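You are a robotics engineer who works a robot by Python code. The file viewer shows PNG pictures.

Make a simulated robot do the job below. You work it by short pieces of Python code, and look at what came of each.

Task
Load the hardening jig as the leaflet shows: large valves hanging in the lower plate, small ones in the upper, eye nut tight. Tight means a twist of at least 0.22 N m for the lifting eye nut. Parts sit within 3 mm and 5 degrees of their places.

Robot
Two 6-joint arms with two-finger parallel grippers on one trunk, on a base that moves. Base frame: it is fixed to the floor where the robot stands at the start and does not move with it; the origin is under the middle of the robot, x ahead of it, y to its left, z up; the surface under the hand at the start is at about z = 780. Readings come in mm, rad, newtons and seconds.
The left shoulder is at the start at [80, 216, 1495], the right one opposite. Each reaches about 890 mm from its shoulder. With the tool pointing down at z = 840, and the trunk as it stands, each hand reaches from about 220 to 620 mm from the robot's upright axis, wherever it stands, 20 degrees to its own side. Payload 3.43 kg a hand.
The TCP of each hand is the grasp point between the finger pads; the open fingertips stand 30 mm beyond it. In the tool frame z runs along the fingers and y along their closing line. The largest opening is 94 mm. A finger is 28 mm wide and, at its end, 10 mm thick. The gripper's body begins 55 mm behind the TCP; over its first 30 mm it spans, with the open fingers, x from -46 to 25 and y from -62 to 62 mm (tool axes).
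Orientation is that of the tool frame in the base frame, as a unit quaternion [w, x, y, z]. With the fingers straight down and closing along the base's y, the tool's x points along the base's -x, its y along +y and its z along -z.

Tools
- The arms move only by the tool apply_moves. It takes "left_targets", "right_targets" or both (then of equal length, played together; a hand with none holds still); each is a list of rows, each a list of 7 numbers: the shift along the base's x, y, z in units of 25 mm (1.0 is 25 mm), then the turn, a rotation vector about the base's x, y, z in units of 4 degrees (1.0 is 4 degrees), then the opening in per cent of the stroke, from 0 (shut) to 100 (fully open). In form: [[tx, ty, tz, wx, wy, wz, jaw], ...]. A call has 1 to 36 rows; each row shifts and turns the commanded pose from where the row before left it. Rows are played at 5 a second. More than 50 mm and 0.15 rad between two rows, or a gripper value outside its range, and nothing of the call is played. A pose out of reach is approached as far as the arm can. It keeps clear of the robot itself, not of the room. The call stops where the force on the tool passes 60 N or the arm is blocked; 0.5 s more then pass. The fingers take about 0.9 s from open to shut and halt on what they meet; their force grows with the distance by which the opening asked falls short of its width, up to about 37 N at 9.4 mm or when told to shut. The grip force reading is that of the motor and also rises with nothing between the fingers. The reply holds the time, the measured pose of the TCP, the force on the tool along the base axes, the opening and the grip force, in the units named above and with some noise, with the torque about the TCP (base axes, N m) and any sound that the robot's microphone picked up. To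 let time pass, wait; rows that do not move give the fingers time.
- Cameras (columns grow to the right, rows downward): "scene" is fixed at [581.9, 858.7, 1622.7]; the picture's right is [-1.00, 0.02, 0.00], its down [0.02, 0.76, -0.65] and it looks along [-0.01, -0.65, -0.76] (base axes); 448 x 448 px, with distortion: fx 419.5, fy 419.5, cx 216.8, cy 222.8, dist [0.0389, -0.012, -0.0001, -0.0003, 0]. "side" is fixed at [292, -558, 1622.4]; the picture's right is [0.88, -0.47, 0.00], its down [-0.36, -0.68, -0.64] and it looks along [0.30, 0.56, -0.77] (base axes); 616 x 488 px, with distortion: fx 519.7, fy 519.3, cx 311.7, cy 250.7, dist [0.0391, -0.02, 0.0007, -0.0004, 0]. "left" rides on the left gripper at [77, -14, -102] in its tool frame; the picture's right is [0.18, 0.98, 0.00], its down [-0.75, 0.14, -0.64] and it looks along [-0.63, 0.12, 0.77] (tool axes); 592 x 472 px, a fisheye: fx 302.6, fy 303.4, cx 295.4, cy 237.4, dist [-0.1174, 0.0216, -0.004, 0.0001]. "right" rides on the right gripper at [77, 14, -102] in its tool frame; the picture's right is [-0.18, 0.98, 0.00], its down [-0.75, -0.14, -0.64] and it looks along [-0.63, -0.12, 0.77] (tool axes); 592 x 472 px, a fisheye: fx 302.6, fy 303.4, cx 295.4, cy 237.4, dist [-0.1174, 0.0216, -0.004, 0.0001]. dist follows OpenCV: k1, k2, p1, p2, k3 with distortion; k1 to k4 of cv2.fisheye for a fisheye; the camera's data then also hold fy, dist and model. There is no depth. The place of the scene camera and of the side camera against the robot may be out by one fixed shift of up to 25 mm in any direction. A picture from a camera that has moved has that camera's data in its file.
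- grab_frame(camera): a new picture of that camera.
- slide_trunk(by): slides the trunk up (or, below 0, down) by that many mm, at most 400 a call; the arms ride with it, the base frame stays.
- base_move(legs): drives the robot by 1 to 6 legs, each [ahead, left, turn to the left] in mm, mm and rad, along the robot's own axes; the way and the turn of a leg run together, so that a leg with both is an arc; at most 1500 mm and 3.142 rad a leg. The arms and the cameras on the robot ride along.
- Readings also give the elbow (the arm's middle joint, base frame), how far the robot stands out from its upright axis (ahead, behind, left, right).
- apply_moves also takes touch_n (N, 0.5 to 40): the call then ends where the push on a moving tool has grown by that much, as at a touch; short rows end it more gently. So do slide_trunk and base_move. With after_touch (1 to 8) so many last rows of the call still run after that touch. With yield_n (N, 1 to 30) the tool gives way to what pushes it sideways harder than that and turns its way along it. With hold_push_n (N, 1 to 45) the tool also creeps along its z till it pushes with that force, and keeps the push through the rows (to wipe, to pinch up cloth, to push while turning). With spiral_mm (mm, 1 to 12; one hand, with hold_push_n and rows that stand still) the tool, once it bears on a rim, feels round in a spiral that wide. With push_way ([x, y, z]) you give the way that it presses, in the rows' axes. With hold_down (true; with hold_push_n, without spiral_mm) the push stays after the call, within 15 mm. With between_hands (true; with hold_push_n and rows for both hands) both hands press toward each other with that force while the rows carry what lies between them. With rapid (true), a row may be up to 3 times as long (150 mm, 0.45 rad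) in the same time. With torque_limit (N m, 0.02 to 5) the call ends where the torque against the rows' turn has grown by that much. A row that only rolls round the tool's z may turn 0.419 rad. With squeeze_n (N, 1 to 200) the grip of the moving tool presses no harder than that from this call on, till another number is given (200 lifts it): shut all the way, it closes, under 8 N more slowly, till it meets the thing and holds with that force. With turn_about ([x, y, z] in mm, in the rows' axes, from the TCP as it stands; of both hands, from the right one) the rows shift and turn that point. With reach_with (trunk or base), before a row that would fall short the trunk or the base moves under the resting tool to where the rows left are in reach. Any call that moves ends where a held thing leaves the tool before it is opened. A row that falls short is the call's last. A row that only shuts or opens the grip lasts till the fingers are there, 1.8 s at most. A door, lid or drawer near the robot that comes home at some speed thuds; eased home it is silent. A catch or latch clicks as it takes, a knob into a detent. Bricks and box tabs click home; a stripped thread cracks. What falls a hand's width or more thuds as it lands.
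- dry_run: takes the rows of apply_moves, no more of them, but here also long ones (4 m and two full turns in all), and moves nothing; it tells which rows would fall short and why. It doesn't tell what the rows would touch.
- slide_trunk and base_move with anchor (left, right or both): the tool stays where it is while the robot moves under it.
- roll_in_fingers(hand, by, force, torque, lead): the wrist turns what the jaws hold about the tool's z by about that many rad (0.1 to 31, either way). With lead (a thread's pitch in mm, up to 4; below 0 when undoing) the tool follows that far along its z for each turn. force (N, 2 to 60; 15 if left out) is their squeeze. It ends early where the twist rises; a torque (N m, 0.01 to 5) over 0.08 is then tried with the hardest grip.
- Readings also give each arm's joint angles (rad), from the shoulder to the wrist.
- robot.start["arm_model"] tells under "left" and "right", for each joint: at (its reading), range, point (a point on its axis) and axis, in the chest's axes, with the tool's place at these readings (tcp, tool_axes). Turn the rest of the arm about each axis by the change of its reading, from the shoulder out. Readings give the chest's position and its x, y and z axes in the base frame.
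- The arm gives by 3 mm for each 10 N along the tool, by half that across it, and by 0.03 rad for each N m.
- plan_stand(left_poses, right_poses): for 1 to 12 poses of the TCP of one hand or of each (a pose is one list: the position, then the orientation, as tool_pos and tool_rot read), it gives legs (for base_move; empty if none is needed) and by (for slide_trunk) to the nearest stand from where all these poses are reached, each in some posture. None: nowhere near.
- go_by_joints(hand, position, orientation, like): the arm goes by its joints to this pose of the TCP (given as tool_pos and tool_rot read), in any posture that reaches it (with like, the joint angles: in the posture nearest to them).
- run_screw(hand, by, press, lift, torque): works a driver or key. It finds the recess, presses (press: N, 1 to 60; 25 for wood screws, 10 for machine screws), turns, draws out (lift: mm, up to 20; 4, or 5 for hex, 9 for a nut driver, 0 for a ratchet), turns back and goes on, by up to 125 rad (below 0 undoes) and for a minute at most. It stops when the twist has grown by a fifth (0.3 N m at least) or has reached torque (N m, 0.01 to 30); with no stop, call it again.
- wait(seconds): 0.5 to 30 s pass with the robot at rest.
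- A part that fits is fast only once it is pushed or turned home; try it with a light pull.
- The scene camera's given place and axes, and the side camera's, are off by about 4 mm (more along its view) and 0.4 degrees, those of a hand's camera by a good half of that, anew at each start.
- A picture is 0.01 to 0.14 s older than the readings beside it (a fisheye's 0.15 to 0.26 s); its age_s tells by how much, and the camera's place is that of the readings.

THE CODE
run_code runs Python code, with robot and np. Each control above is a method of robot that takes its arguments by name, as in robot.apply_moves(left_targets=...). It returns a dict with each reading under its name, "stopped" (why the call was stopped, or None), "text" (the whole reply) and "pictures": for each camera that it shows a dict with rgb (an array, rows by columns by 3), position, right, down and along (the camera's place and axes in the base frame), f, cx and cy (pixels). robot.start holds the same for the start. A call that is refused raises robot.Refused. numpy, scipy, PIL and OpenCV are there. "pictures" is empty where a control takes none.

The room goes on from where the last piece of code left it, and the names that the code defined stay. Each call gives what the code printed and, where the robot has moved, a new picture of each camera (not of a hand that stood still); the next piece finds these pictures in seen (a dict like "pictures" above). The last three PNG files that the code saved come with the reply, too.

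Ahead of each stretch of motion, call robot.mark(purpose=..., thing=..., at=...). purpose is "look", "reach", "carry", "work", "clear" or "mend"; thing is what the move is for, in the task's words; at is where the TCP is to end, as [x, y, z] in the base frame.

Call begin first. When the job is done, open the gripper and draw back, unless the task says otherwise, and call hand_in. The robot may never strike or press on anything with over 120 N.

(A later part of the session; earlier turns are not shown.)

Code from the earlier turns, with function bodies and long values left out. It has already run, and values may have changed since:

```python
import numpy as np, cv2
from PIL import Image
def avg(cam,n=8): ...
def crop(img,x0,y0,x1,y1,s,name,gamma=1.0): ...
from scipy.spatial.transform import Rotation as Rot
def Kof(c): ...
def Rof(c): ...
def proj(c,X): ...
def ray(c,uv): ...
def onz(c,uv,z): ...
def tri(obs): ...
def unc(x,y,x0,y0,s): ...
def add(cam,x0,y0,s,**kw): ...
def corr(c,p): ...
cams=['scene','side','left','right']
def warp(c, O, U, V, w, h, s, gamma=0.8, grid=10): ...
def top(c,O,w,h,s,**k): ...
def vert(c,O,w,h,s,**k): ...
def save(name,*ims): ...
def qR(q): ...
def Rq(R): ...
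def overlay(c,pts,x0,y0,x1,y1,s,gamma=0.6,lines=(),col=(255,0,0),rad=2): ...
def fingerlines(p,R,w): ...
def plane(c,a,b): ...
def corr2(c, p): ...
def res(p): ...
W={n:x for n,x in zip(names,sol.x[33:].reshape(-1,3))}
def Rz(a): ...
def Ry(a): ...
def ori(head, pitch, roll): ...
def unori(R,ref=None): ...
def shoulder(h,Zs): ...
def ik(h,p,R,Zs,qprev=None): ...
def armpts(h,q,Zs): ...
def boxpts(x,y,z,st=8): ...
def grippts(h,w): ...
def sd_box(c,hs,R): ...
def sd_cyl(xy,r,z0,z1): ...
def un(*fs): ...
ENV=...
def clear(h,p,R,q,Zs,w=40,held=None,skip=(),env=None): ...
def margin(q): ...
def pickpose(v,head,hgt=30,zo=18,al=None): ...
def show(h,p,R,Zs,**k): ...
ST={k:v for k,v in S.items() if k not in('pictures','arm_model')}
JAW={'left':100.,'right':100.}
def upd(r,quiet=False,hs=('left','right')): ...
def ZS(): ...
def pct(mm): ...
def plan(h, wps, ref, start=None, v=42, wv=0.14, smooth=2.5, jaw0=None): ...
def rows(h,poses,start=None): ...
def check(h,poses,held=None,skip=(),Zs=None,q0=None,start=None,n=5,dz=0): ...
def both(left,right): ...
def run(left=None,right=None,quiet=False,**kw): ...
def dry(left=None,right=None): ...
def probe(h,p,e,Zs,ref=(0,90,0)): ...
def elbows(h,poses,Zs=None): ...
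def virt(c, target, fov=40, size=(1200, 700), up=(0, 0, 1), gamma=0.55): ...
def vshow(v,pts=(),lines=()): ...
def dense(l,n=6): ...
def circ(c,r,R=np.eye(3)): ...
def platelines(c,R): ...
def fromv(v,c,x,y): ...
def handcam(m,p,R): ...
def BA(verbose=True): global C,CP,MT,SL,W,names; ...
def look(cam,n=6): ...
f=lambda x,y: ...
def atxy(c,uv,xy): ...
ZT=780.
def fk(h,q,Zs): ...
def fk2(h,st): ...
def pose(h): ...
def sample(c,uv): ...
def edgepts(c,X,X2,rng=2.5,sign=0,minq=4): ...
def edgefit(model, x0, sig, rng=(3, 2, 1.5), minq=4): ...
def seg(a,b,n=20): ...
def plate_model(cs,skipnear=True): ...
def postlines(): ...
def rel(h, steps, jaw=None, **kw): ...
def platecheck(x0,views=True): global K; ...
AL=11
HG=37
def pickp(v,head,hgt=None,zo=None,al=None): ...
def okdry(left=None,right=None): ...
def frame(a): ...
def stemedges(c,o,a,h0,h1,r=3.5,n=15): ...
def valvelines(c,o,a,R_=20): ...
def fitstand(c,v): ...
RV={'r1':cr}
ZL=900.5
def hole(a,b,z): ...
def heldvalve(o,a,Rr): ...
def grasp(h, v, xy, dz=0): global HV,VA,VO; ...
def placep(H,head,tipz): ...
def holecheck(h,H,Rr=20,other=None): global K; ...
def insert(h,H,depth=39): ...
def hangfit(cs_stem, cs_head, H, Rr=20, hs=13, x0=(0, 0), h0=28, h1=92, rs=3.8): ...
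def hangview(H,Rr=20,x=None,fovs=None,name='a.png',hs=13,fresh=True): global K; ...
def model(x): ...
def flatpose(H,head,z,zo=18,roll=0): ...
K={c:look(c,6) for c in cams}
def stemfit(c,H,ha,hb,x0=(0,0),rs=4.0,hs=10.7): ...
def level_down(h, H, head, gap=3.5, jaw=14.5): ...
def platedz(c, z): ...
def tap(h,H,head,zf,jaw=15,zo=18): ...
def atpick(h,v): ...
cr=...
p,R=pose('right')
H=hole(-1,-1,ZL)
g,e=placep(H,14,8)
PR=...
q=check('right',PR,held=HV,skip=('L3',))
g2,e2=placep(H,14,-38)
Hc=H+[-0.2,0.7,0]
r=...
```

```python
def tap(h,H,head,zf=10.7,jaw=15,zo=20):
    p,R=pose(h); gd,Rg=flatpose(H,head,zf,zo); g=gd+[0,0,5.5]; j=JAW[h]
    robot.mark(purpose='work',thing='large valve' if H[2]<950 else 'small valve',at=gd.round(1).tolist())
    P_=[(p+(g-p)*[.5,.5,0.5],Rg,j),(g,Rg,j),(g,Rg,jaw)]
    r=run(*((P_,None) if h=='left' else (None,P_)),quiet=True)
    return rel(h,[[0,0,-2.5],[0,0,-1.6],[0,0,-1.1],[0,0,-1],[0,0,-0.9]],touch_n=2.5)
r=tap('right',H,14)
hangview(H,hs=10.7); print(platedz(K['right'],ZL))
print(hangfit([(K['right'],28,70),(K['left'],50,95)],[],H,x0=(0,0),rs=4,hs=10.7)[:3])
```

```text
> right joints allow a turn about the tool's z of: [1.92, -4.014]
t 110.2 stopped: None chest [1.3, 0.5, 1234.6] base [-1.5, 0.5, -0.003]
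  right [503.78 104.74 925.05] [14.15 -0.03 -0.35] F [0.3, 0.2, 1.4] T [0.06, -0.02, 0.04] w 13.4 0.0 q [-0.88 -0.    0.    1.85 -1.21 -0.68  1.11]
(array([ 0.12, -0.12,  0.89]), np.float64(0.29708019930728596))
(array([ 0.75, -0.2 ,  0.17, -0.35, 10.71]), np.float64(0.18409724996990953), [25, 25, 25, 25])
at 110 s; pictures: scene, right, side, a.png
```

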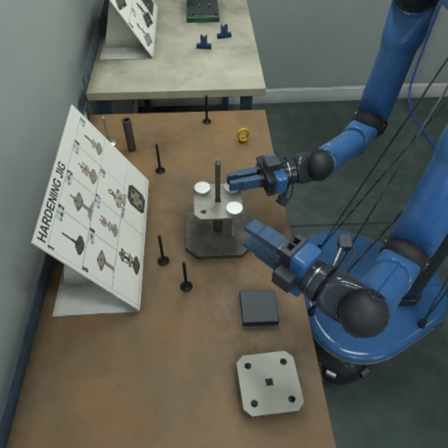

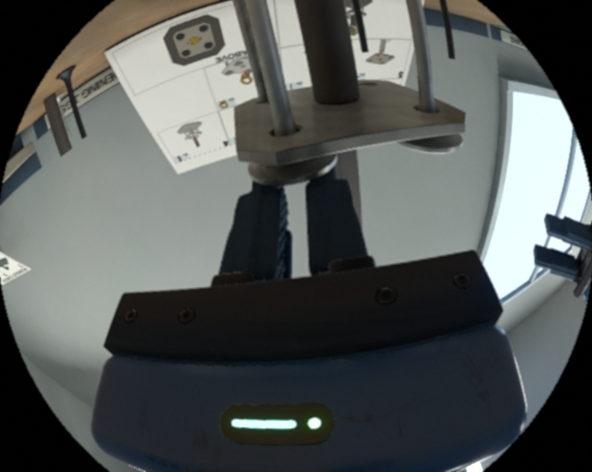

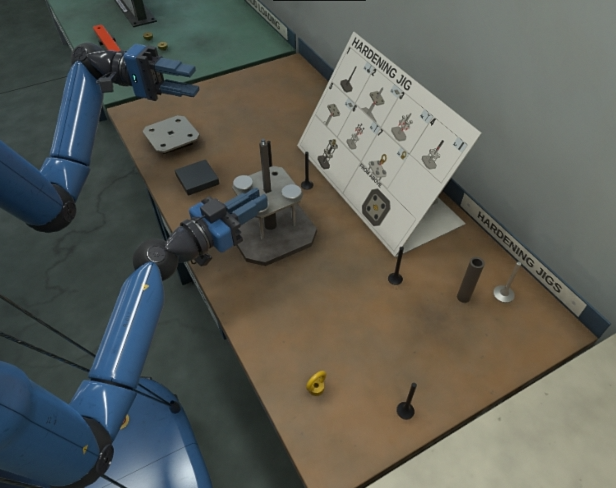

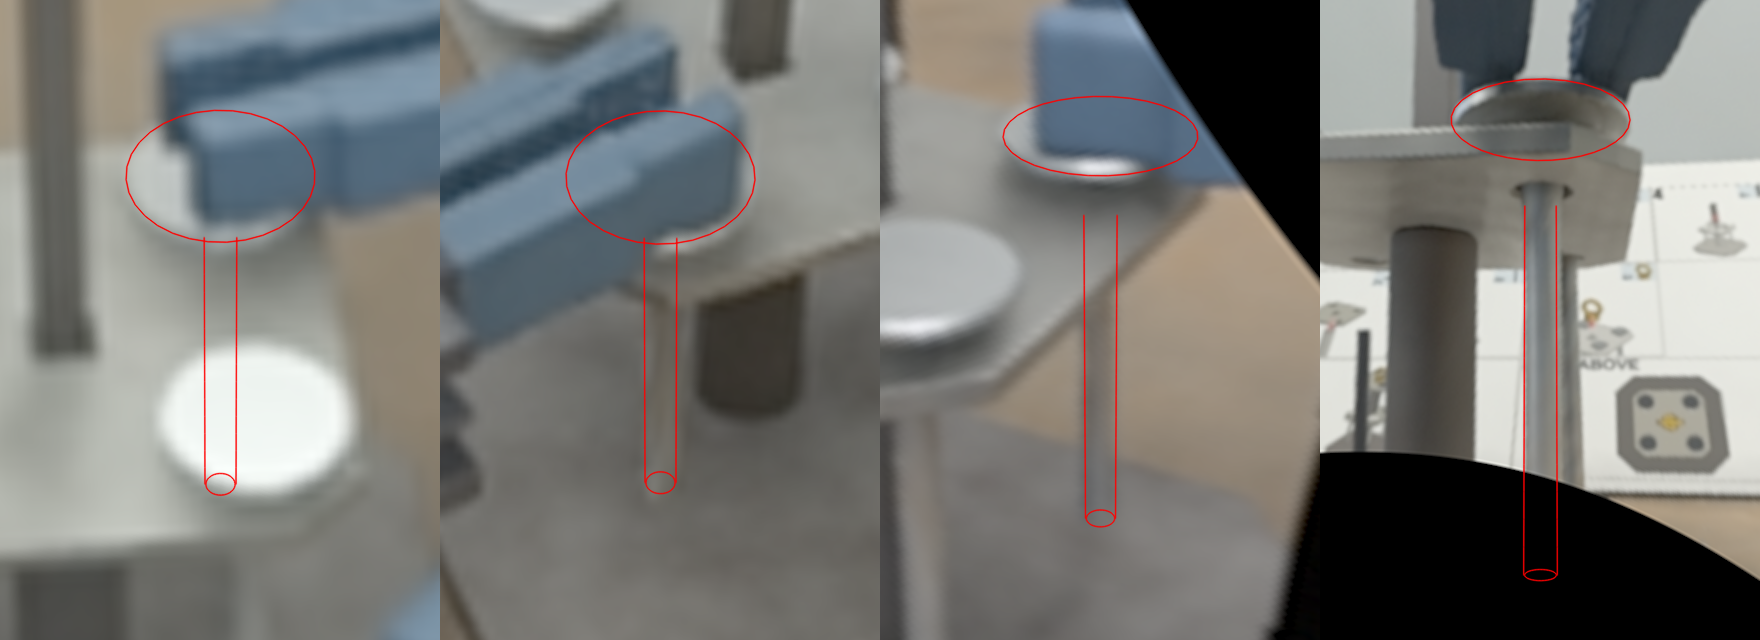

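```python
H3=H.copy(); ENV.pop('L3'); ENV['h3']=un(sd_cyl(H,20,905,911.3),sd_cyl(H,5,812,911))
def ikA(h,p,R,Zs): return min(ik(h,p,R,Zs),key=lambda q:q[5])
for Zs in (1160,1180,1200,1235):
    best=[]
    for hd in range(-30,40,3):
        for al in range(15,60,3):
            p=pickp('L4',hd,87,20,al); R=ori(hd,al,180); q=ikA('right',p,R,Zs)
            if q[3]>0.38 and abs(q[6])<2.88: best.append((clear('right',p,R,q,Zs,w=26,skip=('L4',))[0],hd,al,float(round(q[3],2)),float(round(q[6],2))))
    print(Zs,'L4',sorted(best)[::-1][:5])
    for hd in (-60,-75,-90):
        R=ori(hd,0,0); p=hole(1,1,917)-18*R[:,2]; q=ikA('left',p,R,Zs); print('   left',hd,q,clear('left',p,R,q,Zs,w=46)[:4])
```

```text
1160 L4 [((16.1, 'body', 'slv'), 30, 33, 0.46, 2.15), ((16.1, 'body', 'slv'), 30, 30, 0.5, 2.12), ((16.0, 'body', 'slv'), 30, 15, 0.5, 1.74), ((15.8, 'body', 'slv'), 30, 18, 0.53, 1.84), ((15.7, 'body', 'slv'), 30, 24, 0.54, 2.01)]
   left -60 [ 0.38  0.26  0.    1.74  1.51 -1.44 -1.14] [(3.0, 'finger', 'low'), (5.3, 'finger', 'h2'), (7.1, 'finger', 'post'), (19.3, 'body', 'low')]
   left -75 [ 0.38  0.42  0.    1.5   1.61 -1.68 -1.22] [(3.0, 'finger', 'low'), (8.9, 'finger', 'post'), (12.0, 'finger', 'h2'), (17.7, 'cam', 'P1')]
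   left -90 [ 0.36  0.58  0.    1.23  1.66 -1.92 -1.32] [(3.0, 'finger', 'low'), (12.0, 'body', 'S4'), (15.4, 'finger', 'post'), (18.9, 'finger', 'h2')]
1180 L4 [((15.7, 'body', 'slv'), 30, 24, 0.39, 1.87), ((15.5, 'body', 'slv'), 30, 27, 0.38, 1.95), ((15.5, 'body', 'slv'), 30, 21, 0.38, 1.78), ((14.0, 'body', 'slv'), 9, 48, 0.42, 2.87), ((13.1, 'body', 'slv'), 27, 36, 0.4, 2.22)]
   left -60 [ 0.38  0.24  0.    1.69  1.52 -1.44 -1.2 ] [(3.0, 'finger', 'low'), (5.3, 'finger', 'h2'), (7.1, 'finger', 'post'), (19.3, 'body', 'low')]
   left -75 [ 0.38  0.4   0.    1.46  1.61 -1.69 -1.28] [(3.0, 'finger', 'low'), (8.9, 'finger', 'post'), (12.0, 'finger', 'h2'), (17.7, 'cam', 'P1')]
   left -90 [ 0.36  0.58  0.    1.17  1.64 -1.92 -1.38] [(3.0, 'finger', 'low'), (12.0, 'body', 'S4'), (15.4, 'finger', 'post'), (18.9, 'finger', 'h2')]
1200 L4 [((10.4, 'body', 'slv'), 12, 45, 0.4, 2.75), ((10.4, 'body', 'slv'), 9, 45, 0.46, 2.85), ((9.2, 'body', 'slv'), 24, 33, 0.45, 2.23), ((8.3, 'body', 'slv'), 24, 27, 0.51, 2.11), ((8.3, 'body', 'slv'), 24, 15, 0.44, 1.64)]
   left -60 [ 0.38  0.23  0.    1.65  1.53 -1.44 -1.26] [(3.0, 'finger', 'low'), (5.3, 'finger', 'h2'), (7.1, 'finger', 'post'), (19.3, 'body', 'low')]
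   left -75 [ 0.38  0.4   0.    1.41  1.6  -1.69 -1.34] [(3.0, 'finger', 'low'), (8.9, 'finger', 'post'), (12.0, 'finger', 'h2'), (17.7, 'cam', 'P1')]
   left -90 [ 0.36  0.57  0.    1.11  1.61 -1.92 -1.44] [(3.0, 'finger', 'low'), (12.0, 'body', 'S4'), (15.4, 'finger', 'post'), (18.9, 'finger', 'h2')]
1235 L4 [((2.8, 'body', 'slv'), 9, 39, 0.44, 2.77), ((2.6, 'body', 'slv'), -9, 39, 0.45, -2.81), ((2.2, 'body', 'slv'), 18, 30, 0.41, 2.22), ((1.8, 'body', 'slv'), -12, 39, 0.4, -2.68), ((1.2, 'body', 'slv'), 18, 24, 0.43, 2.01)]
   left -60 [ 0.38  0.22  0.    1.56  1.54 -1.43 -1.37] [(3.0, 'finger', 'low'), (5.3, 'finger', 'h2'), (7.1, 'finger', 'post'), (19.3, 'body', 'low')]
   left -75 [ 0.38  0.39  0.    1.31  1.59 -1.69 -1.44] [(3.0, 'finger', 'low'), (8.9, 'finger', 'post'), (12.0, 'finger', 'h2'), (17.7, 'cam', 'P1')]
   left -90 [ 0.36  0.58  0.    0.99  1.57 -1.93 -1.57] [(3.0, 'finger', 'low'), (12.0, 'body', 'S4'), (15.4, 'finger', 'post'), (18.9, 'finger', 'h2')]
at 110 s; pictures: none, as the robot has not moved
```

```python
p,R=pose('right')
e=(30,27,180); g=pickp('L4',30,87,19,27)
mid=np.array([790,-275,1050.])
PR=plan('right',[(p+[-3,-2,22],(14,0,0),15,12),([515,40,1000],(14,12,20),20,30),([640,-130,1050],(20,24,100),25),(mid,e,30)],(14,0,0),smooth=2)
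q=check('right',PR); print(elbows('right',PR)[:,1].max())
st=(mid-[0,0,75],ori(*e))
PR2=plan('right',[(g+ori(*e)@[12,0,-36],e,30,30),(g,e,30,14)],e,start=st,smooth=2,jaw0=30)
check('right',PR2,Zs=ZS()-75,q0=q,start=st)
if okdry(None,PR):
    robot.mark(purpose='reach',thing='large valve',at=g.round(1).tolist())
    r=run(None,PR)
    hangview(H3,hs=10.7)
    print(hangfit([(K['left'],50,95),(K['side'],50,95)],[K['scene'],K['side'],K['left']],H3,x0=(0,0),rs=4,hs=10.7)[:3])
    if not r['stopped']: r=upd(robot.slide_trunk(by=-75))
```

```text
right rows 27 margin 0.31 min|q6| 0.68 max dq [0.07 0.05 0.   0.1  0.19 0.09 0.1 ] end [ 0.27  0.79  0.    1.34  0.72 -1.28  2.46]
    [(1.2, 'finger', 'h3', 0), (12.5, 'finger', 'low', 0), (27.2, 'finger', 'post', 0), (34.1, 'finger', 'h2', 0), (40.3, 'cam', 'table', 0)]
-184.5946990251381
right rows 9 margin 0.48 min|q6| 0.81 max dq [0.02 0.04 0.   0.13 0.04 0.08 0.06] end [ 0.17  1.04  0.    0.52  0.91 -0.81  2.06]
    [(10.1, 'finger', 'L4', 6), (14.8, 'body', 'slv', 8), (21.8, 'finger', 'slv', 8), (51.3, 'arm', 'S2', 5), (58.5, 'finger', 'wall', 8)]
t 116.0 stopped: None chest [1.6, 0.6, 1234.6] base [-1.5, 0.5, -0.003]
  right [ 790.36 -274.7  1049.08] [  29.8    27.11 -179.92] F [-0.2, -0.3, 0.3] T [0.0, 0.04, 0.01] w 28.5 0.2 q [ 0.27  0.79  0.    1.35  0.72 -1.28  2.47]
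  > right joints allow a turn about the tool's z of: [0.524, -5.411]
(array([ 0.01,  0.83,  0.88, -0.4 , 10.44]), np.float64(0.22964954163757), [25, 25, 14, 25, 32, 32, 24])
t 117.4 stopped: None chest [0.5, 0.1, 1159.2] base [-1.5, 0.5, -0.003]
  left [484.58 381.83 965.9 ] [-44.82   0.17 -89.97] F [0.3, -0.8, 0.0] T [-0.01, 0.03, -0.01] w 33.8 0.1 q [ 0.88  0.24  0.    1.93  1.62 -1.64  0.61]
  right [ 790.06 -274.95  974.07] [ 29.74  27.04 179.95] F [-0.2, 0.2, 0.5] T [-0.04, -0.01, 0.0] w 28.5 0.1 q [ 0.27  0.79  0.    1.35  0.72 -1.28  2.47]
at 117 s; pictures: scene, right, left, side, a.png
```

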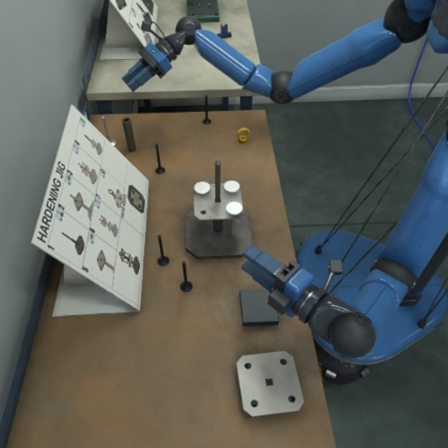

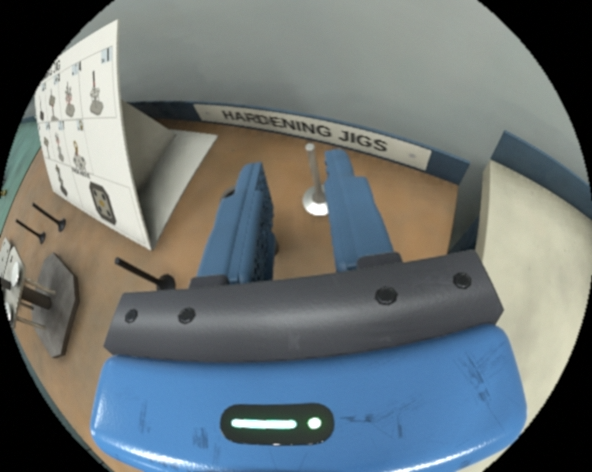

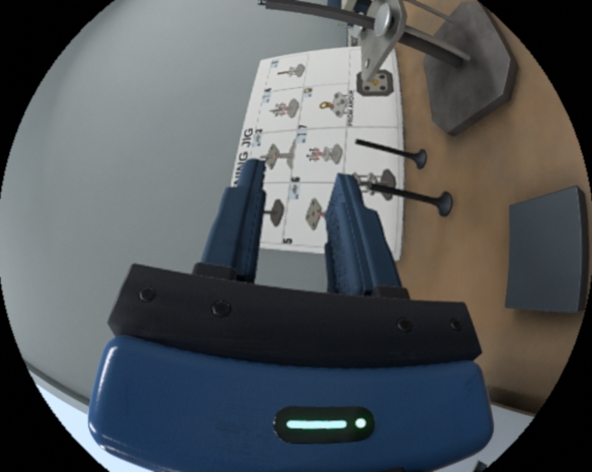

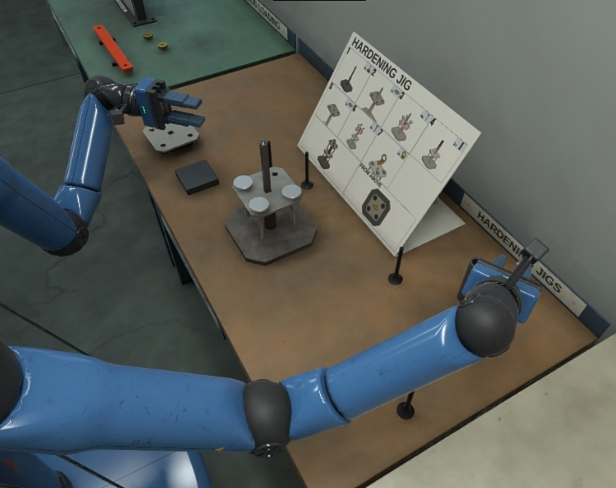

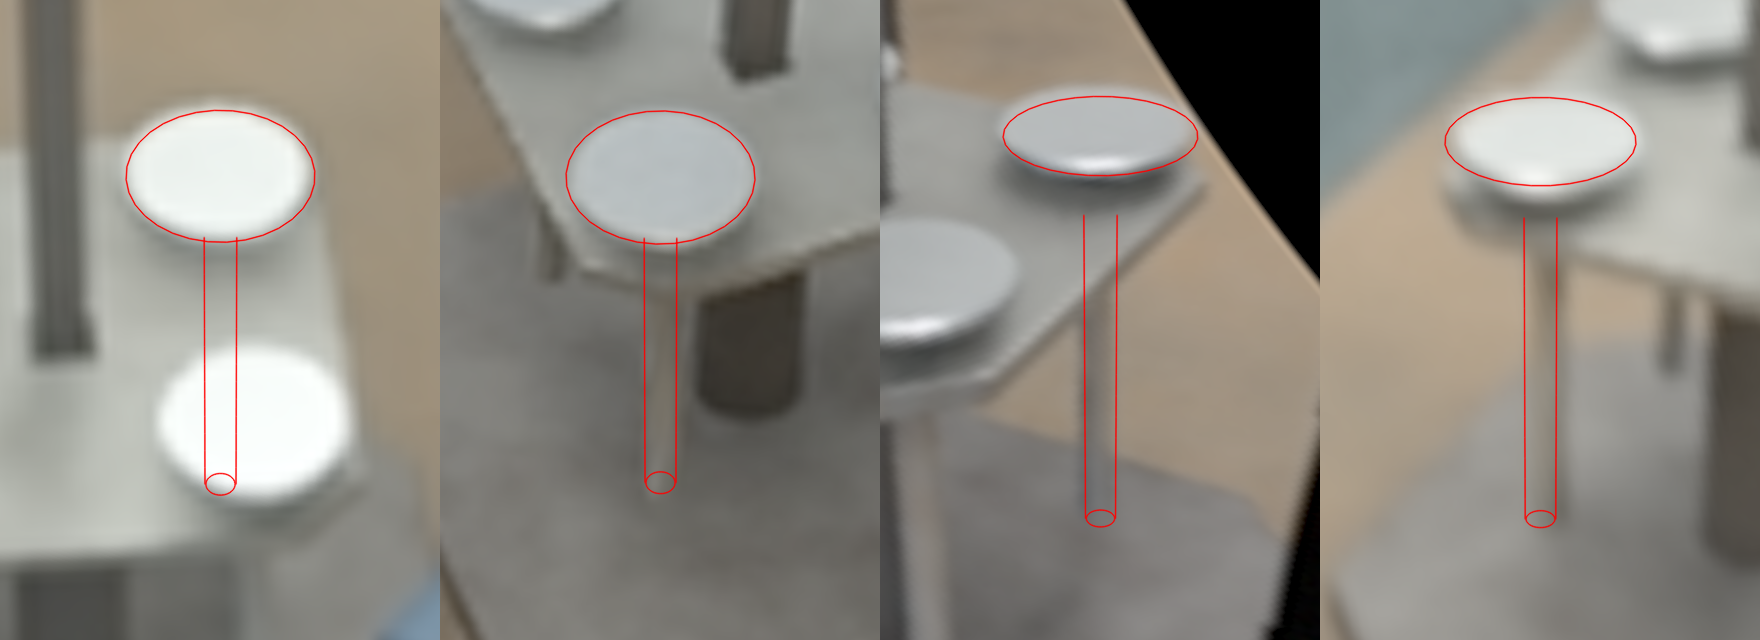

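```python
PR2=plan('right',[(g+ori(*e)@[12,0,-36],e,30,30),(g,e,30,14)],e,smooth=2)
check('right',PR2)
if okdry(None,PR2):
    r=run(None,PR2)
    cr=look('right',6); p,R=pose('right'); print(R.T@(np.array([*W['L4b'][:2],ZT+87])-p))
    save('b.png',overlay(cr,[],50,80,450,330,3.5,gamma=.9,lines=valvelines(cr,[*W['L4b'][:2],ZT],[0,0,1])))
```

```text
right rows 9 margin 0.48 min|q6| 0.81 max dq [0.02 0.04 0.   0.13 0.03 0.08 0.06] end [ 0.17  1.04  0.    0.52  0.9  -0.81  2.06]
    [(10.1, 'finger', 'L4', 6), (14.8, 'body', 'slv', 8), (21.8, 'finger', 'slv', 8), (51.1, 'arm', 'S2', 5), (58.5, 'finger', 'wall', 8)]
t 119.6 stopped: None chest [1.0, 0.2, 1159.1] base [-1.5, 0.5, -0.003]
  right [ 878.7  -233.02  875.11] [  30.01   27.15 -179.83] F [-0.5, 1.1, 0.1] T [0.0, 0.02, -0.03] w 28.5 0.0 q [ 0.17  1.05  0.    0.5   0.91 -0.8   2.06]
  > right joints allow a turn about the tool's z of: [0.873, -5.061]
[ 0.65 -1.3  19.05]
at 120 s; pictures: scene, right, side, b.png
```

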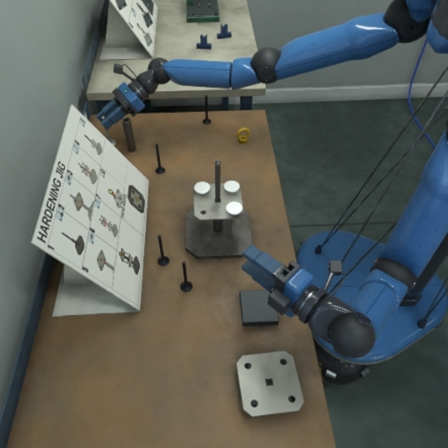

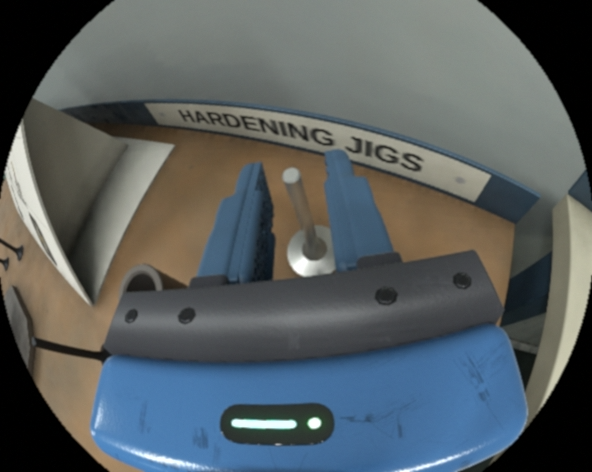

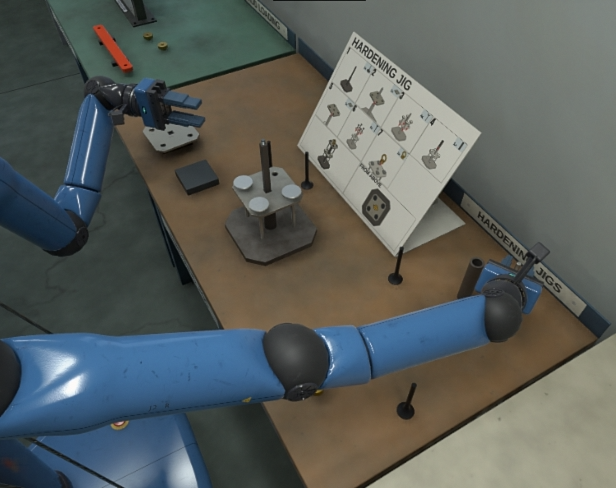

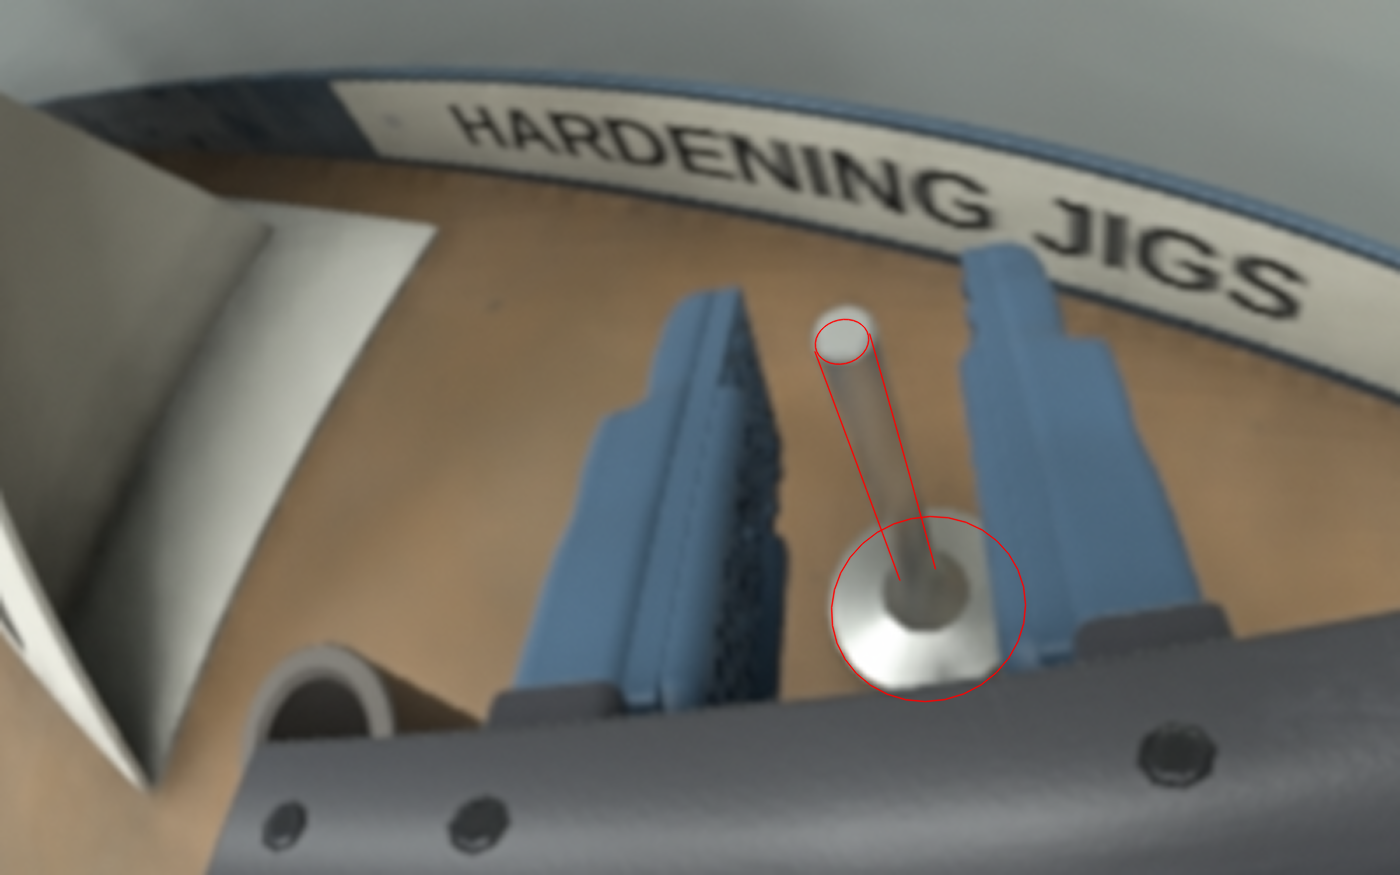

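```python
r=grasp('right','L4',[894.3,-223.0],dz=0)
p,R=pose('right'); al=np.degrees(np.arctan2(-VA[2],VA[0]))
psi=5; eR=(psi+90-al,0,90); RR=ori(*eR); Gp=np.array([585,0,1095.]); gR=Gp-RR@(VO+34*VA); print(RR@VA,gR)
eL=(psi-90,0,-90); RL=ori(*eL); gL=Gp-17*RL[:,2]
PR=plan('right',[(p+[-2,-3,50],(30,27,180),0,20),([835,-225,1010],(34,22,168),0),(gR,eR,0)],(30,27,180),v=32)
PL=plan('left',[([510,300,1085],(-55,0,-90),34),(gL-45*RL[:,2],eL,32)],(-45,0,-90),v=24)
qR=check('right',PR,held=HV,skip=('L4',)); qL=check('left',PL)
from scipy.spatial import cKDTree
def handgap(pl_,pr_):
    a=pl_[0]+np.vstack(list(grippts('left',max(8,pl_[2]*.94)).values()))@pl_[1].T; b=pr_[0]+np.vstack(list(grippts('right',max(8,pr_[2]*.94)).values()))@pr_[1].T
    return cKDTree(a).query(b)[0].min()
print('gap',handgap((gL,RL,32),(gR,RR,0)),handgap(PL[-1],PR[-1]))
okdry(PL+[(gL-20*RL[:,2],RL,32),(gL,RL,32)],PR)
if 4<ST['right_grip_width']<10 and okdry(PL,PR):
    robot.mark(purpose='carry',thing='large valve',at=gR.round(1).tolist())
    r=run(PL,PR)
```

```text
t 120.6 stopped: None chest [0.3, 0.6, 1159.9] base [-1.5, 0.5, -0.003]
  right [ 878.42 -231.2   875.15] [  30.05   27.14 -179.84] F [-0.2, 0.3, -0.1] T [-0.01, -0.01, -0.02] w 6.8 36.9 q [ 0.17  1.04  0.    0.52  0.9  -0.81  2.07]
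VO [-76.19   0.    59.88] VA [ 0.89  0.   -0.46]
[-1.   -0.09 -0.  ] [ 525.73  -23.78 1095.  ]
right rows 21 margin 0.36 min|q6| 0.81 max dq [0.03 0.06 0.   0.13 0.04 0.07 0.09] end [-0.01  0.4   0.    2.21  1.23 -1.38  1.07]
    [(2.0, 'held', 'table', 0), (15.1, 'body', 'slv', 0), (26.4, 'held', 'slv', 7), (32.4, 'finger', 'slv', 0), (56.4, 'arm', 'S2', 0)]
Traceback (most recent call last):
  File "code57", line 8, in <module>
    qR=check('right',PR,held=HV,skip=('L4',)); qL=check('left',PL)
                                                  ~~~~~^^^^^^^^^^^
  File "code13", line 39, in check
    pp,RR=start or pose(h)
                   ~~~~^^^
  File "code24", line 3, in pose
    p1,R1=np.array(ST[h+'_tool_pos'],float),qR(ST[h+'_tool_rot']); p2,R2=fk2(h,ST)
                                            ~~^^^^^^^^^^^^^^^^^^^
TypeError: 'numpy.ndarray' object is not callable
at 121 s; pictures: scene, right, side
```

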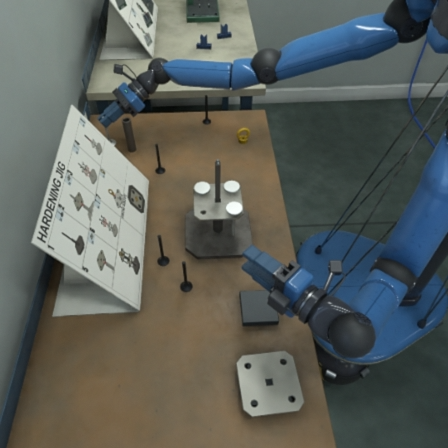

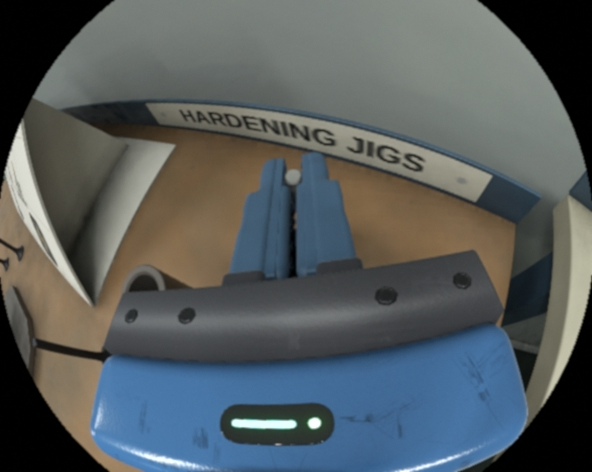

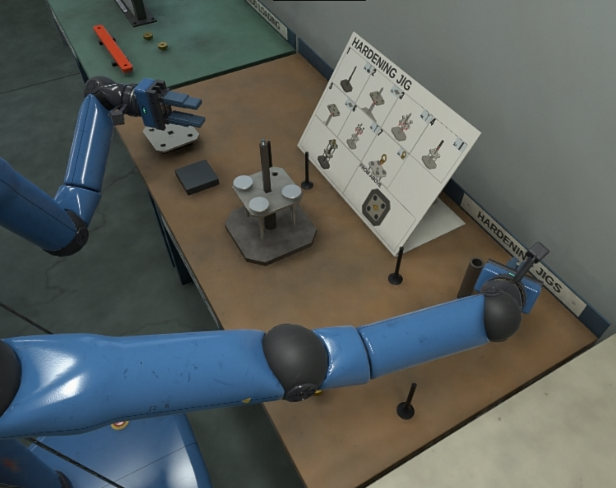

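```python
def qR(q): return Rot.from_quat([q[1],q[2],q[3],q[0]]).as_matrix()
check('left',PL+[(gL,RL,32)])
from scipy.spatial import cKDTree
def handgap(pl_,pr_):
    a=pl_[0]+np.vstack(list(grippts('left',max(8,pl_[2]*.94)).values()))@pl_[1].T; b=pr_[0]+np.vstack(list(grippts('right',max(8,pr_[2]*.94)).values()))@pr_[1].T
    return cKDTree(a).query(b)[0].min()
print('gap',handgap((gL,RL,32),(gR,RR,0)),handgap(PL[-1],PR[-1]))
ok=okdry(PL+[PL[-1]]*(len(PR)-len(PL))+[(gL-20*RL[:,2],RL,32),(gL,RL,32)],PR)
if ok and okdry(PL,PR):
    robot.mark(purpose='carry',thing='large valve',at=gR.round(1).tolist())
    r=run(PL,PR)
    K={c:look(c,6) for c in cams}; p,R=pose('right'); o=p+R@VO; a=R@VA
    Image.fromarray(np.vstack([np.hstack([vshow(v,lines=valvelines(v,o,a)) for v in [virt(K[cn],o+45*a,fov=f_,size=(800,500),gamma=.7) for cn,f_ in row]]) for row in ([('scene',11),('side',11)],[('left',50),('right',55)])])).save('a.png')
```

```text
left rows 20 margin 0.36 min|q6| 1.52 max dq [0.09 0.04 0.   0.05 0.07 0.06 0.06] end [ 0.01  0.62  0.    1.77  1.52 -1.52  0.82]
    [(21.3, 'body', 'post', 15), (34.7, 'finger', 'post', 15), (37.7, 'arm', 'post', 19), (46.1, 'arm', 'h2', 19), (47.0, 'arm', 'low', 19)]
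gap 20.995295296457495 36.79121502236021
t 125.2 stopped: None chest [0.2, 0.5, 1159.9] base [-1.5, 0.5, -0.003]
  left [ 579.28   62.29 1094.82] [-84.78   0.06 -90.05] F [0.8, 0.5, 0.5] T [-0.01, 0.0, -0.04] w 30.7 0.0 q [ 0.11  0.62  0.    1.78  1.58 -1.58  0.83]
  right [ 525.16  -24.94 1094.82] [67.95  0.17 89.89] F [0.0, 0.4, -0.8] T [-0.03, 0.08, -0.01] w 6.8 36.9 q [-0.    0.4   0.    2.21  1.23 -1.38  1.07]
  > left joints allow a turn about the tool's z of: [3.84, -2.094]
  > right joints allow a turn about the tool's z of: [1.92, -4.014]
at 125 s; pictures: scene, right, left, side, a.png
```

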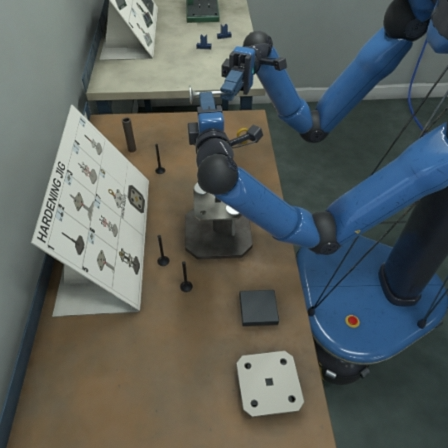

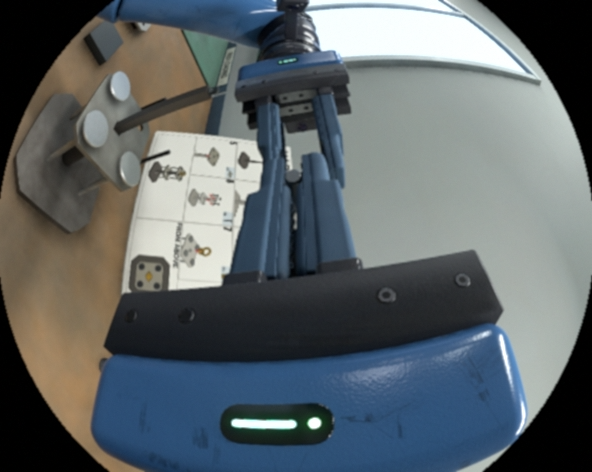

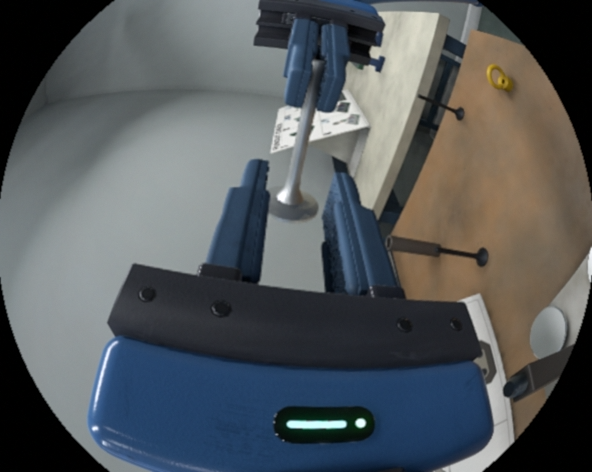

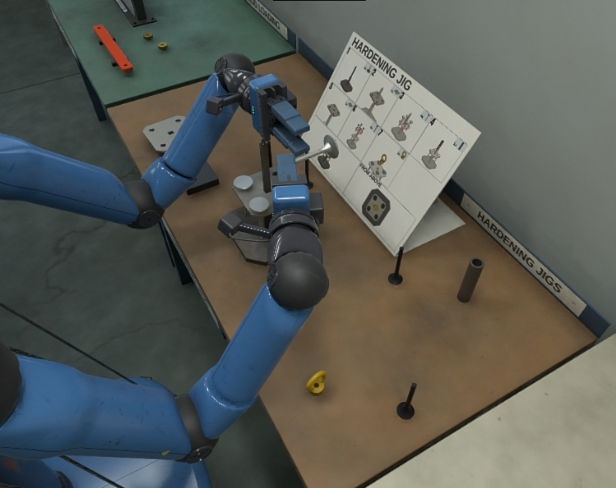

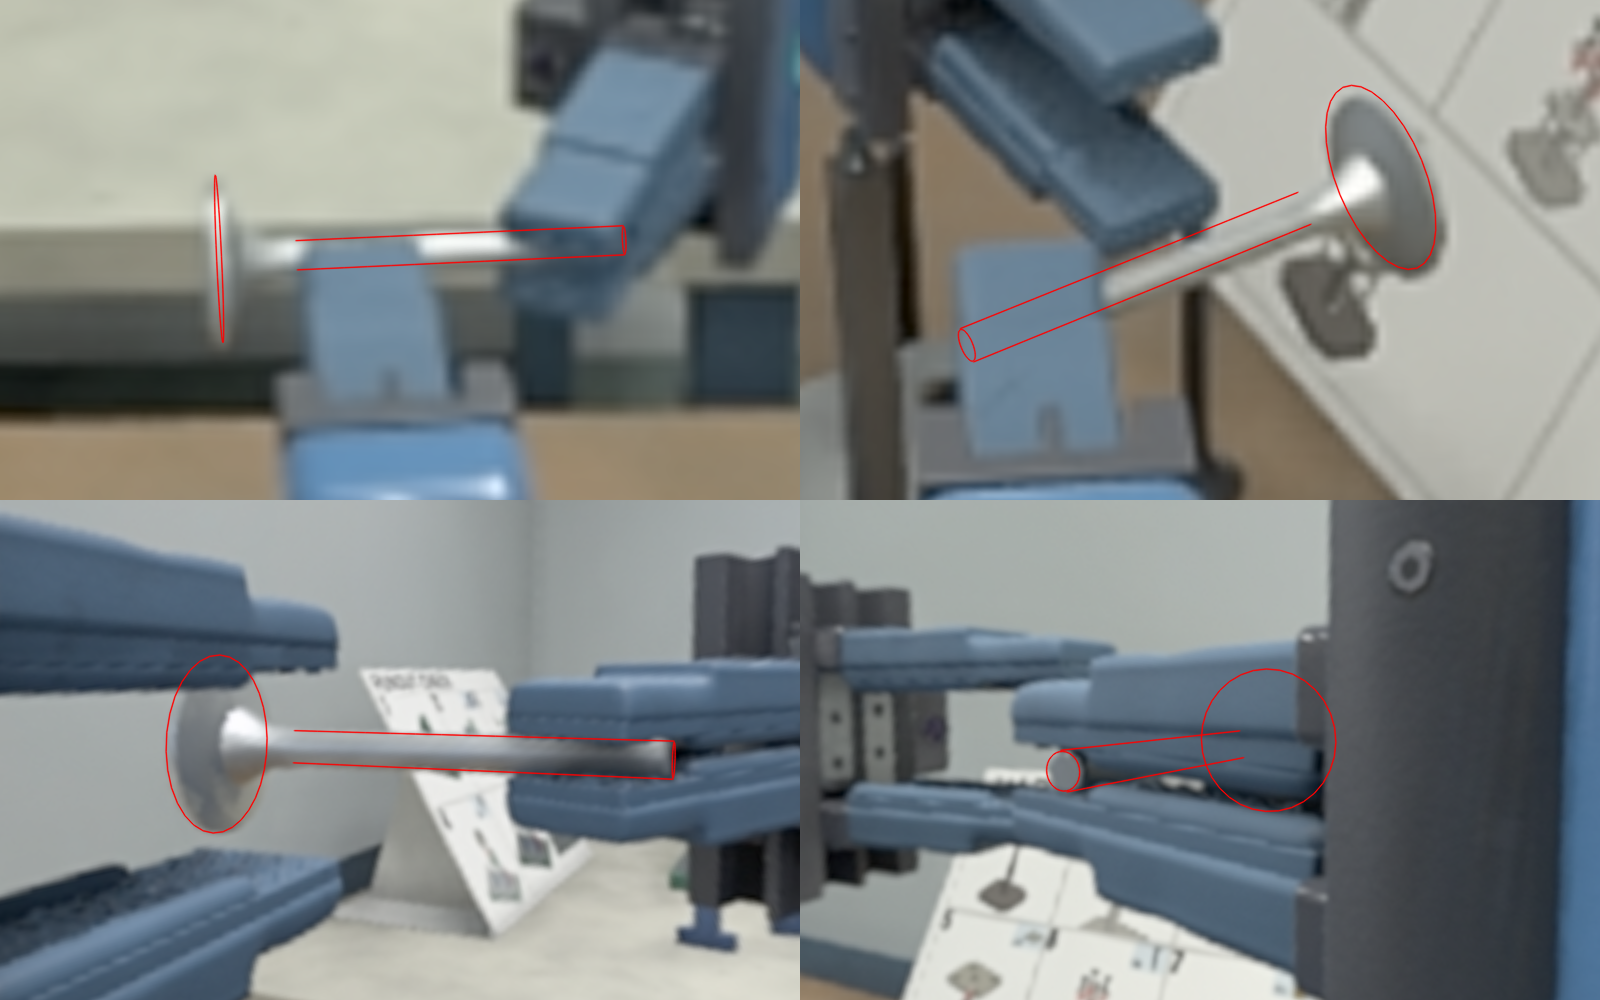

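```python
o2=o+[0.2,-1.6,0]; pL,RLm=pose('left')
gL=o2+34*a-17*RL[:,2]; print(gL,a)
PL=plan('left',[(gL,eL,32,13)],eL,smooth=1.5)
robot.mark(purpose='reach',thing='large valve',at=gL.round(1).tolist())
r=run(PL+[(gL,RL,0),(gL,RL,0)]); print(ST['right_force'],ST['right_torque'])
if 4<ST['left_grip_width']<10 and not r['stopped']:
    pL,RLm=pose('left'); VO=RLm.T@(o2-(pL+gL)/2); VO[1]=0; VA=RLm.T@a; VA[1]=0; VA/=np.linalg.norm(VA); HV=heldvalve(VO,VA,20); print(VO,VA)
    p,R=pose('right'); ENV.pop('L4')
    robot.mark(purpose='clear',thing='large valve',at=(p-45*R[:,2]).round(1).tolist())
    r=rel('right',[[0,0,0]],jaw=30)
    cl=look('left',6); pL,RLm=pose('left')
    save('a.png',overlay(cl,[],150,20,450,300,3.5,gamma=.8,lines=valvelines(cl,pL+RLm@VO,RLm@VA)))
```

```text
[ 583.11   14.27 1094.78] [-1.   -0.09 -0.  ]
t 127.7 stopped: None chest [0.2, 0.6, 1159.9] base [-1.5, 0.5, -0.003]
  left [ 583.5    13.55 1094.68] [-85.3   -0.02 -90.05] F [0.1, 0.4, -0.1] T [-0.03, 0.01, 0.01] w 7.6 37.6 q [ 0.01  0.63  0.    1.76  1.51 -1.52  0.82]
  > left joints allow a turn about the tool's z of: [3.84, -2.094]
[0.0, -0.3, 0.7] [-0.07, 0.06, 0.01]
[-33.93   0.    16.38] [1.   0.   0.01]
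t 128.6 stopped: None chest [0.2, 0.6, 1159.9] base [-1.5, 0.5, -0.003]
  right [ 524.99  -24.95 1095.28] [68.01  0.19 89.9 ] F [0.3, 1.1, -0.5] T [0.03, 0.01, -0.01] w 27.6 0.0 q [-0.    0.4   0.    2.21  1.23 -1.38  1.07]
at 129 s; pictures: scene, right, left, side, a.png
```

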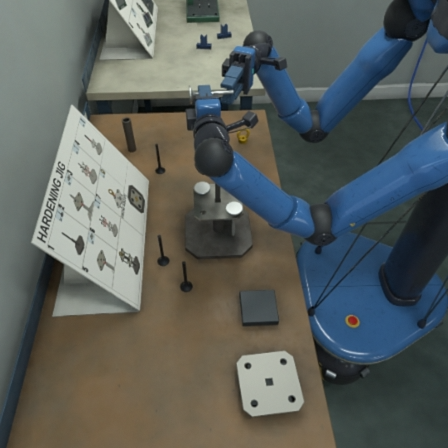

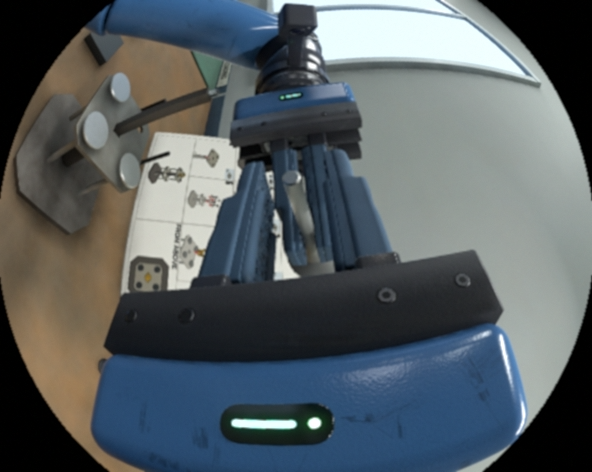

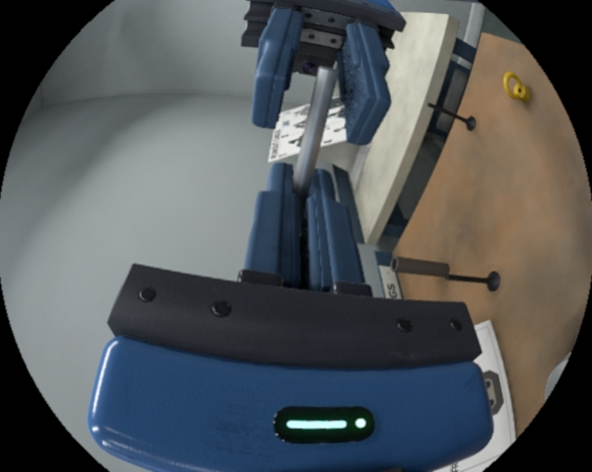

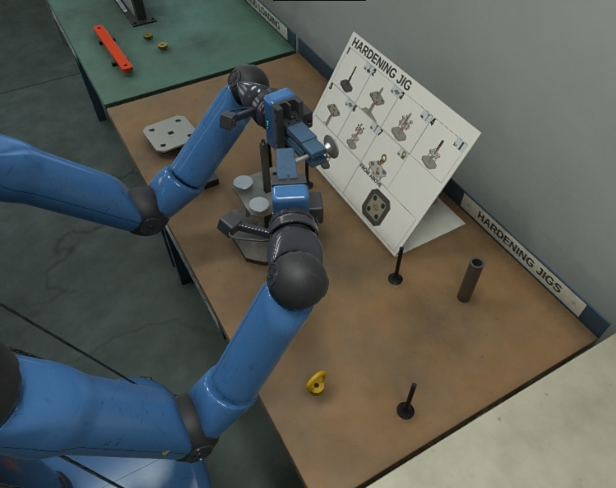

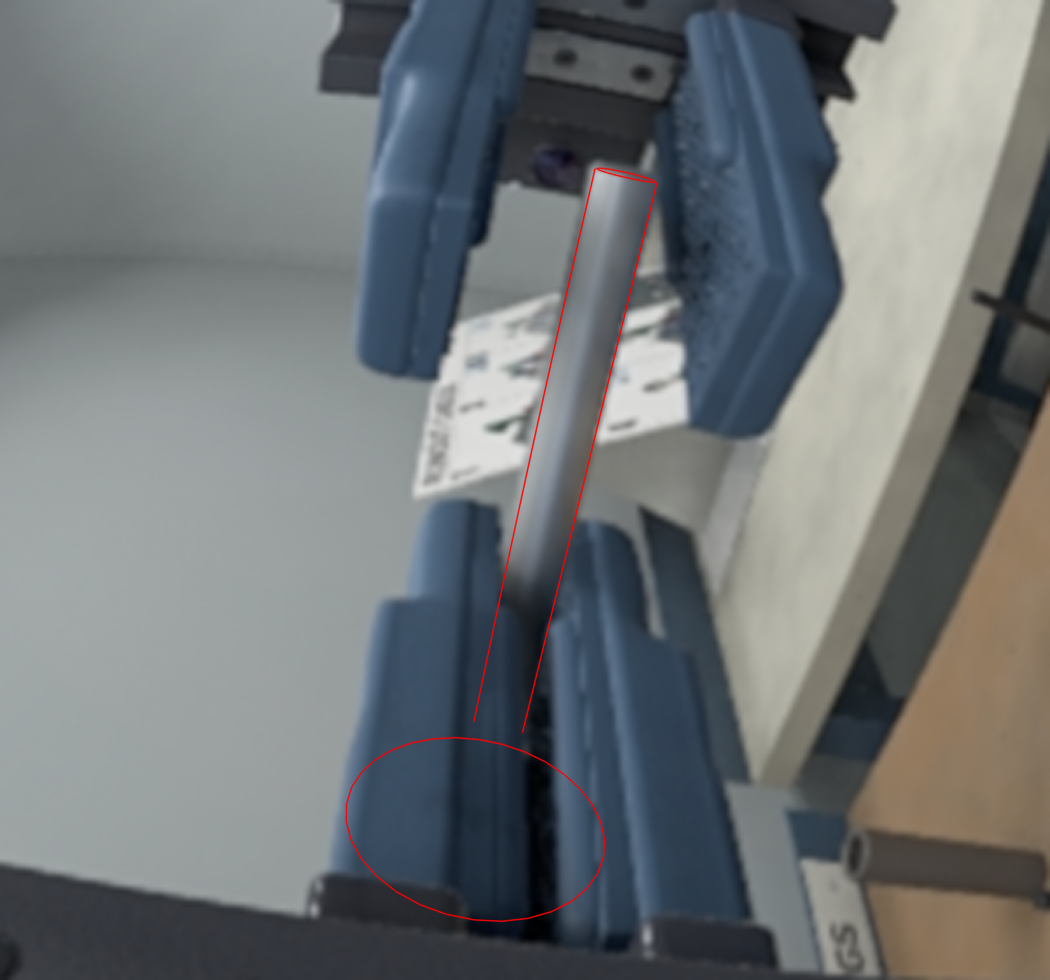

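```python
H=hole(1,1,ZL); g,e=placep(H,-78,8); p,R=pose('left'); p2,R2=pose('right')
PL=plan('left',[(p+[3,35,0],(-85,0,-90),0,18),([610,190,1075],(-80,0,-35),0),(g+[3,6,35],(-78,e[1],0),0),(g,e,0,12)],(-85,0,-90))
eS=(15,27,0); RS=ori(*eS); gS=np.array([*W['slv'][:2],ZT+76])-12*RS[:,2]
PR=plan('right',[(p2-35*R2[:,2],(68,0,90),32,18),([690,-200,990],(30,20,25),50),(gS-55*RS[:,2],eS,56,25)],(68,0,90))
q=check('left',PL,held=HV); check('right',PR+[(gS,RS,56)])
g2,e2=placep(H,-78,-48); check('left',[(g2,ori(*e2),0),(g2,ori(*e2),48)],q0=q,start=PL[-1][:2])
if okdry(PL,PR):
    robot.mark(purpose='carry',thing='large valve',at=g2.round(1).tolist())
    r=run(PL,PR); holecheck('left',H)
```

```text
left rows 19 margin 0.28 min|q6| 1.52 max dq [0.04 0.03 0.   0.03 0.02 0.02 0.16] end [ 0.38  0.5   0.    1.56  1.64 -1.72 -1.08]
    [(1.0, 'held', 'post', 9), (8.0, 'held', 'low', 18), (14.0, 'body', 'post', 4), (23.9, 'finger', 'post', 18), (36.1, 'arm', 'post', 0)]
right rows 21 margin 0.33 min|q6| 0.86 max dq [0.04 0.11 0.   0.27 0.07 0.16 0.12] end [ 0.05  0.62  0.    1.29  0.37 -0.86 -0.39]
    [(14.3, 'finger', 'slv', 20), (16.5, 'arm', 'nut', 20), (32.4, 'cam', 'table', 20), (40.0, 'body', 'slv', 20), (47.5, 'arm', 'table', 19)]
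left rows 2 margin 0.28 min|q6| 1.72 max dq [0.   0.05 0.   0.11 0.02 0.01 0.15] end [ 0.38  0.45  0.    1.46  1.62 -1.73 -1.23]
    [(4.0, 'finger', 'low', 0), (9.0, 'finger', 'post', 1), (13.3, 'finger', 'h2', 1), (22.2, 'body', 'S4', 0), (23.4, 'cam', 'P1', 0)]
t 132.9 stopped: None chest [0.2, 0.6, 1159.9] base [-1.5, 0.5, -0.003]
  left [589.41 199.12 974.67] [-78.19   0.16  -0.08] F [0.6, -0.2, -0.3] T [0.04, 0.0, -0.02] w 7.6 37.3 q [ 0.38  0.5   0.    1.57  1.65 -1.72 -1.07]
  right [ 760.05 -207.2   884.88] [15.36 26.97  0.2 ] F [-0.5, -0.3, 0.2] T [-0.01, -0.03, -0.01] w 51.8 0.0 q [ 0.08  0.51  0.    1.56  0.36 -1.02 -0.35]
  > left joints allow a turn about the tool's z of: [1.92, -4.014]
  > right joints allow a turn about the tool's z of: [3.316, -2.618]
tip-hole [-0.81 -1.38  8.56] tilt [-0.02 -0.26]
at 133 s; pictures: scene, right, left, side, a.png
```

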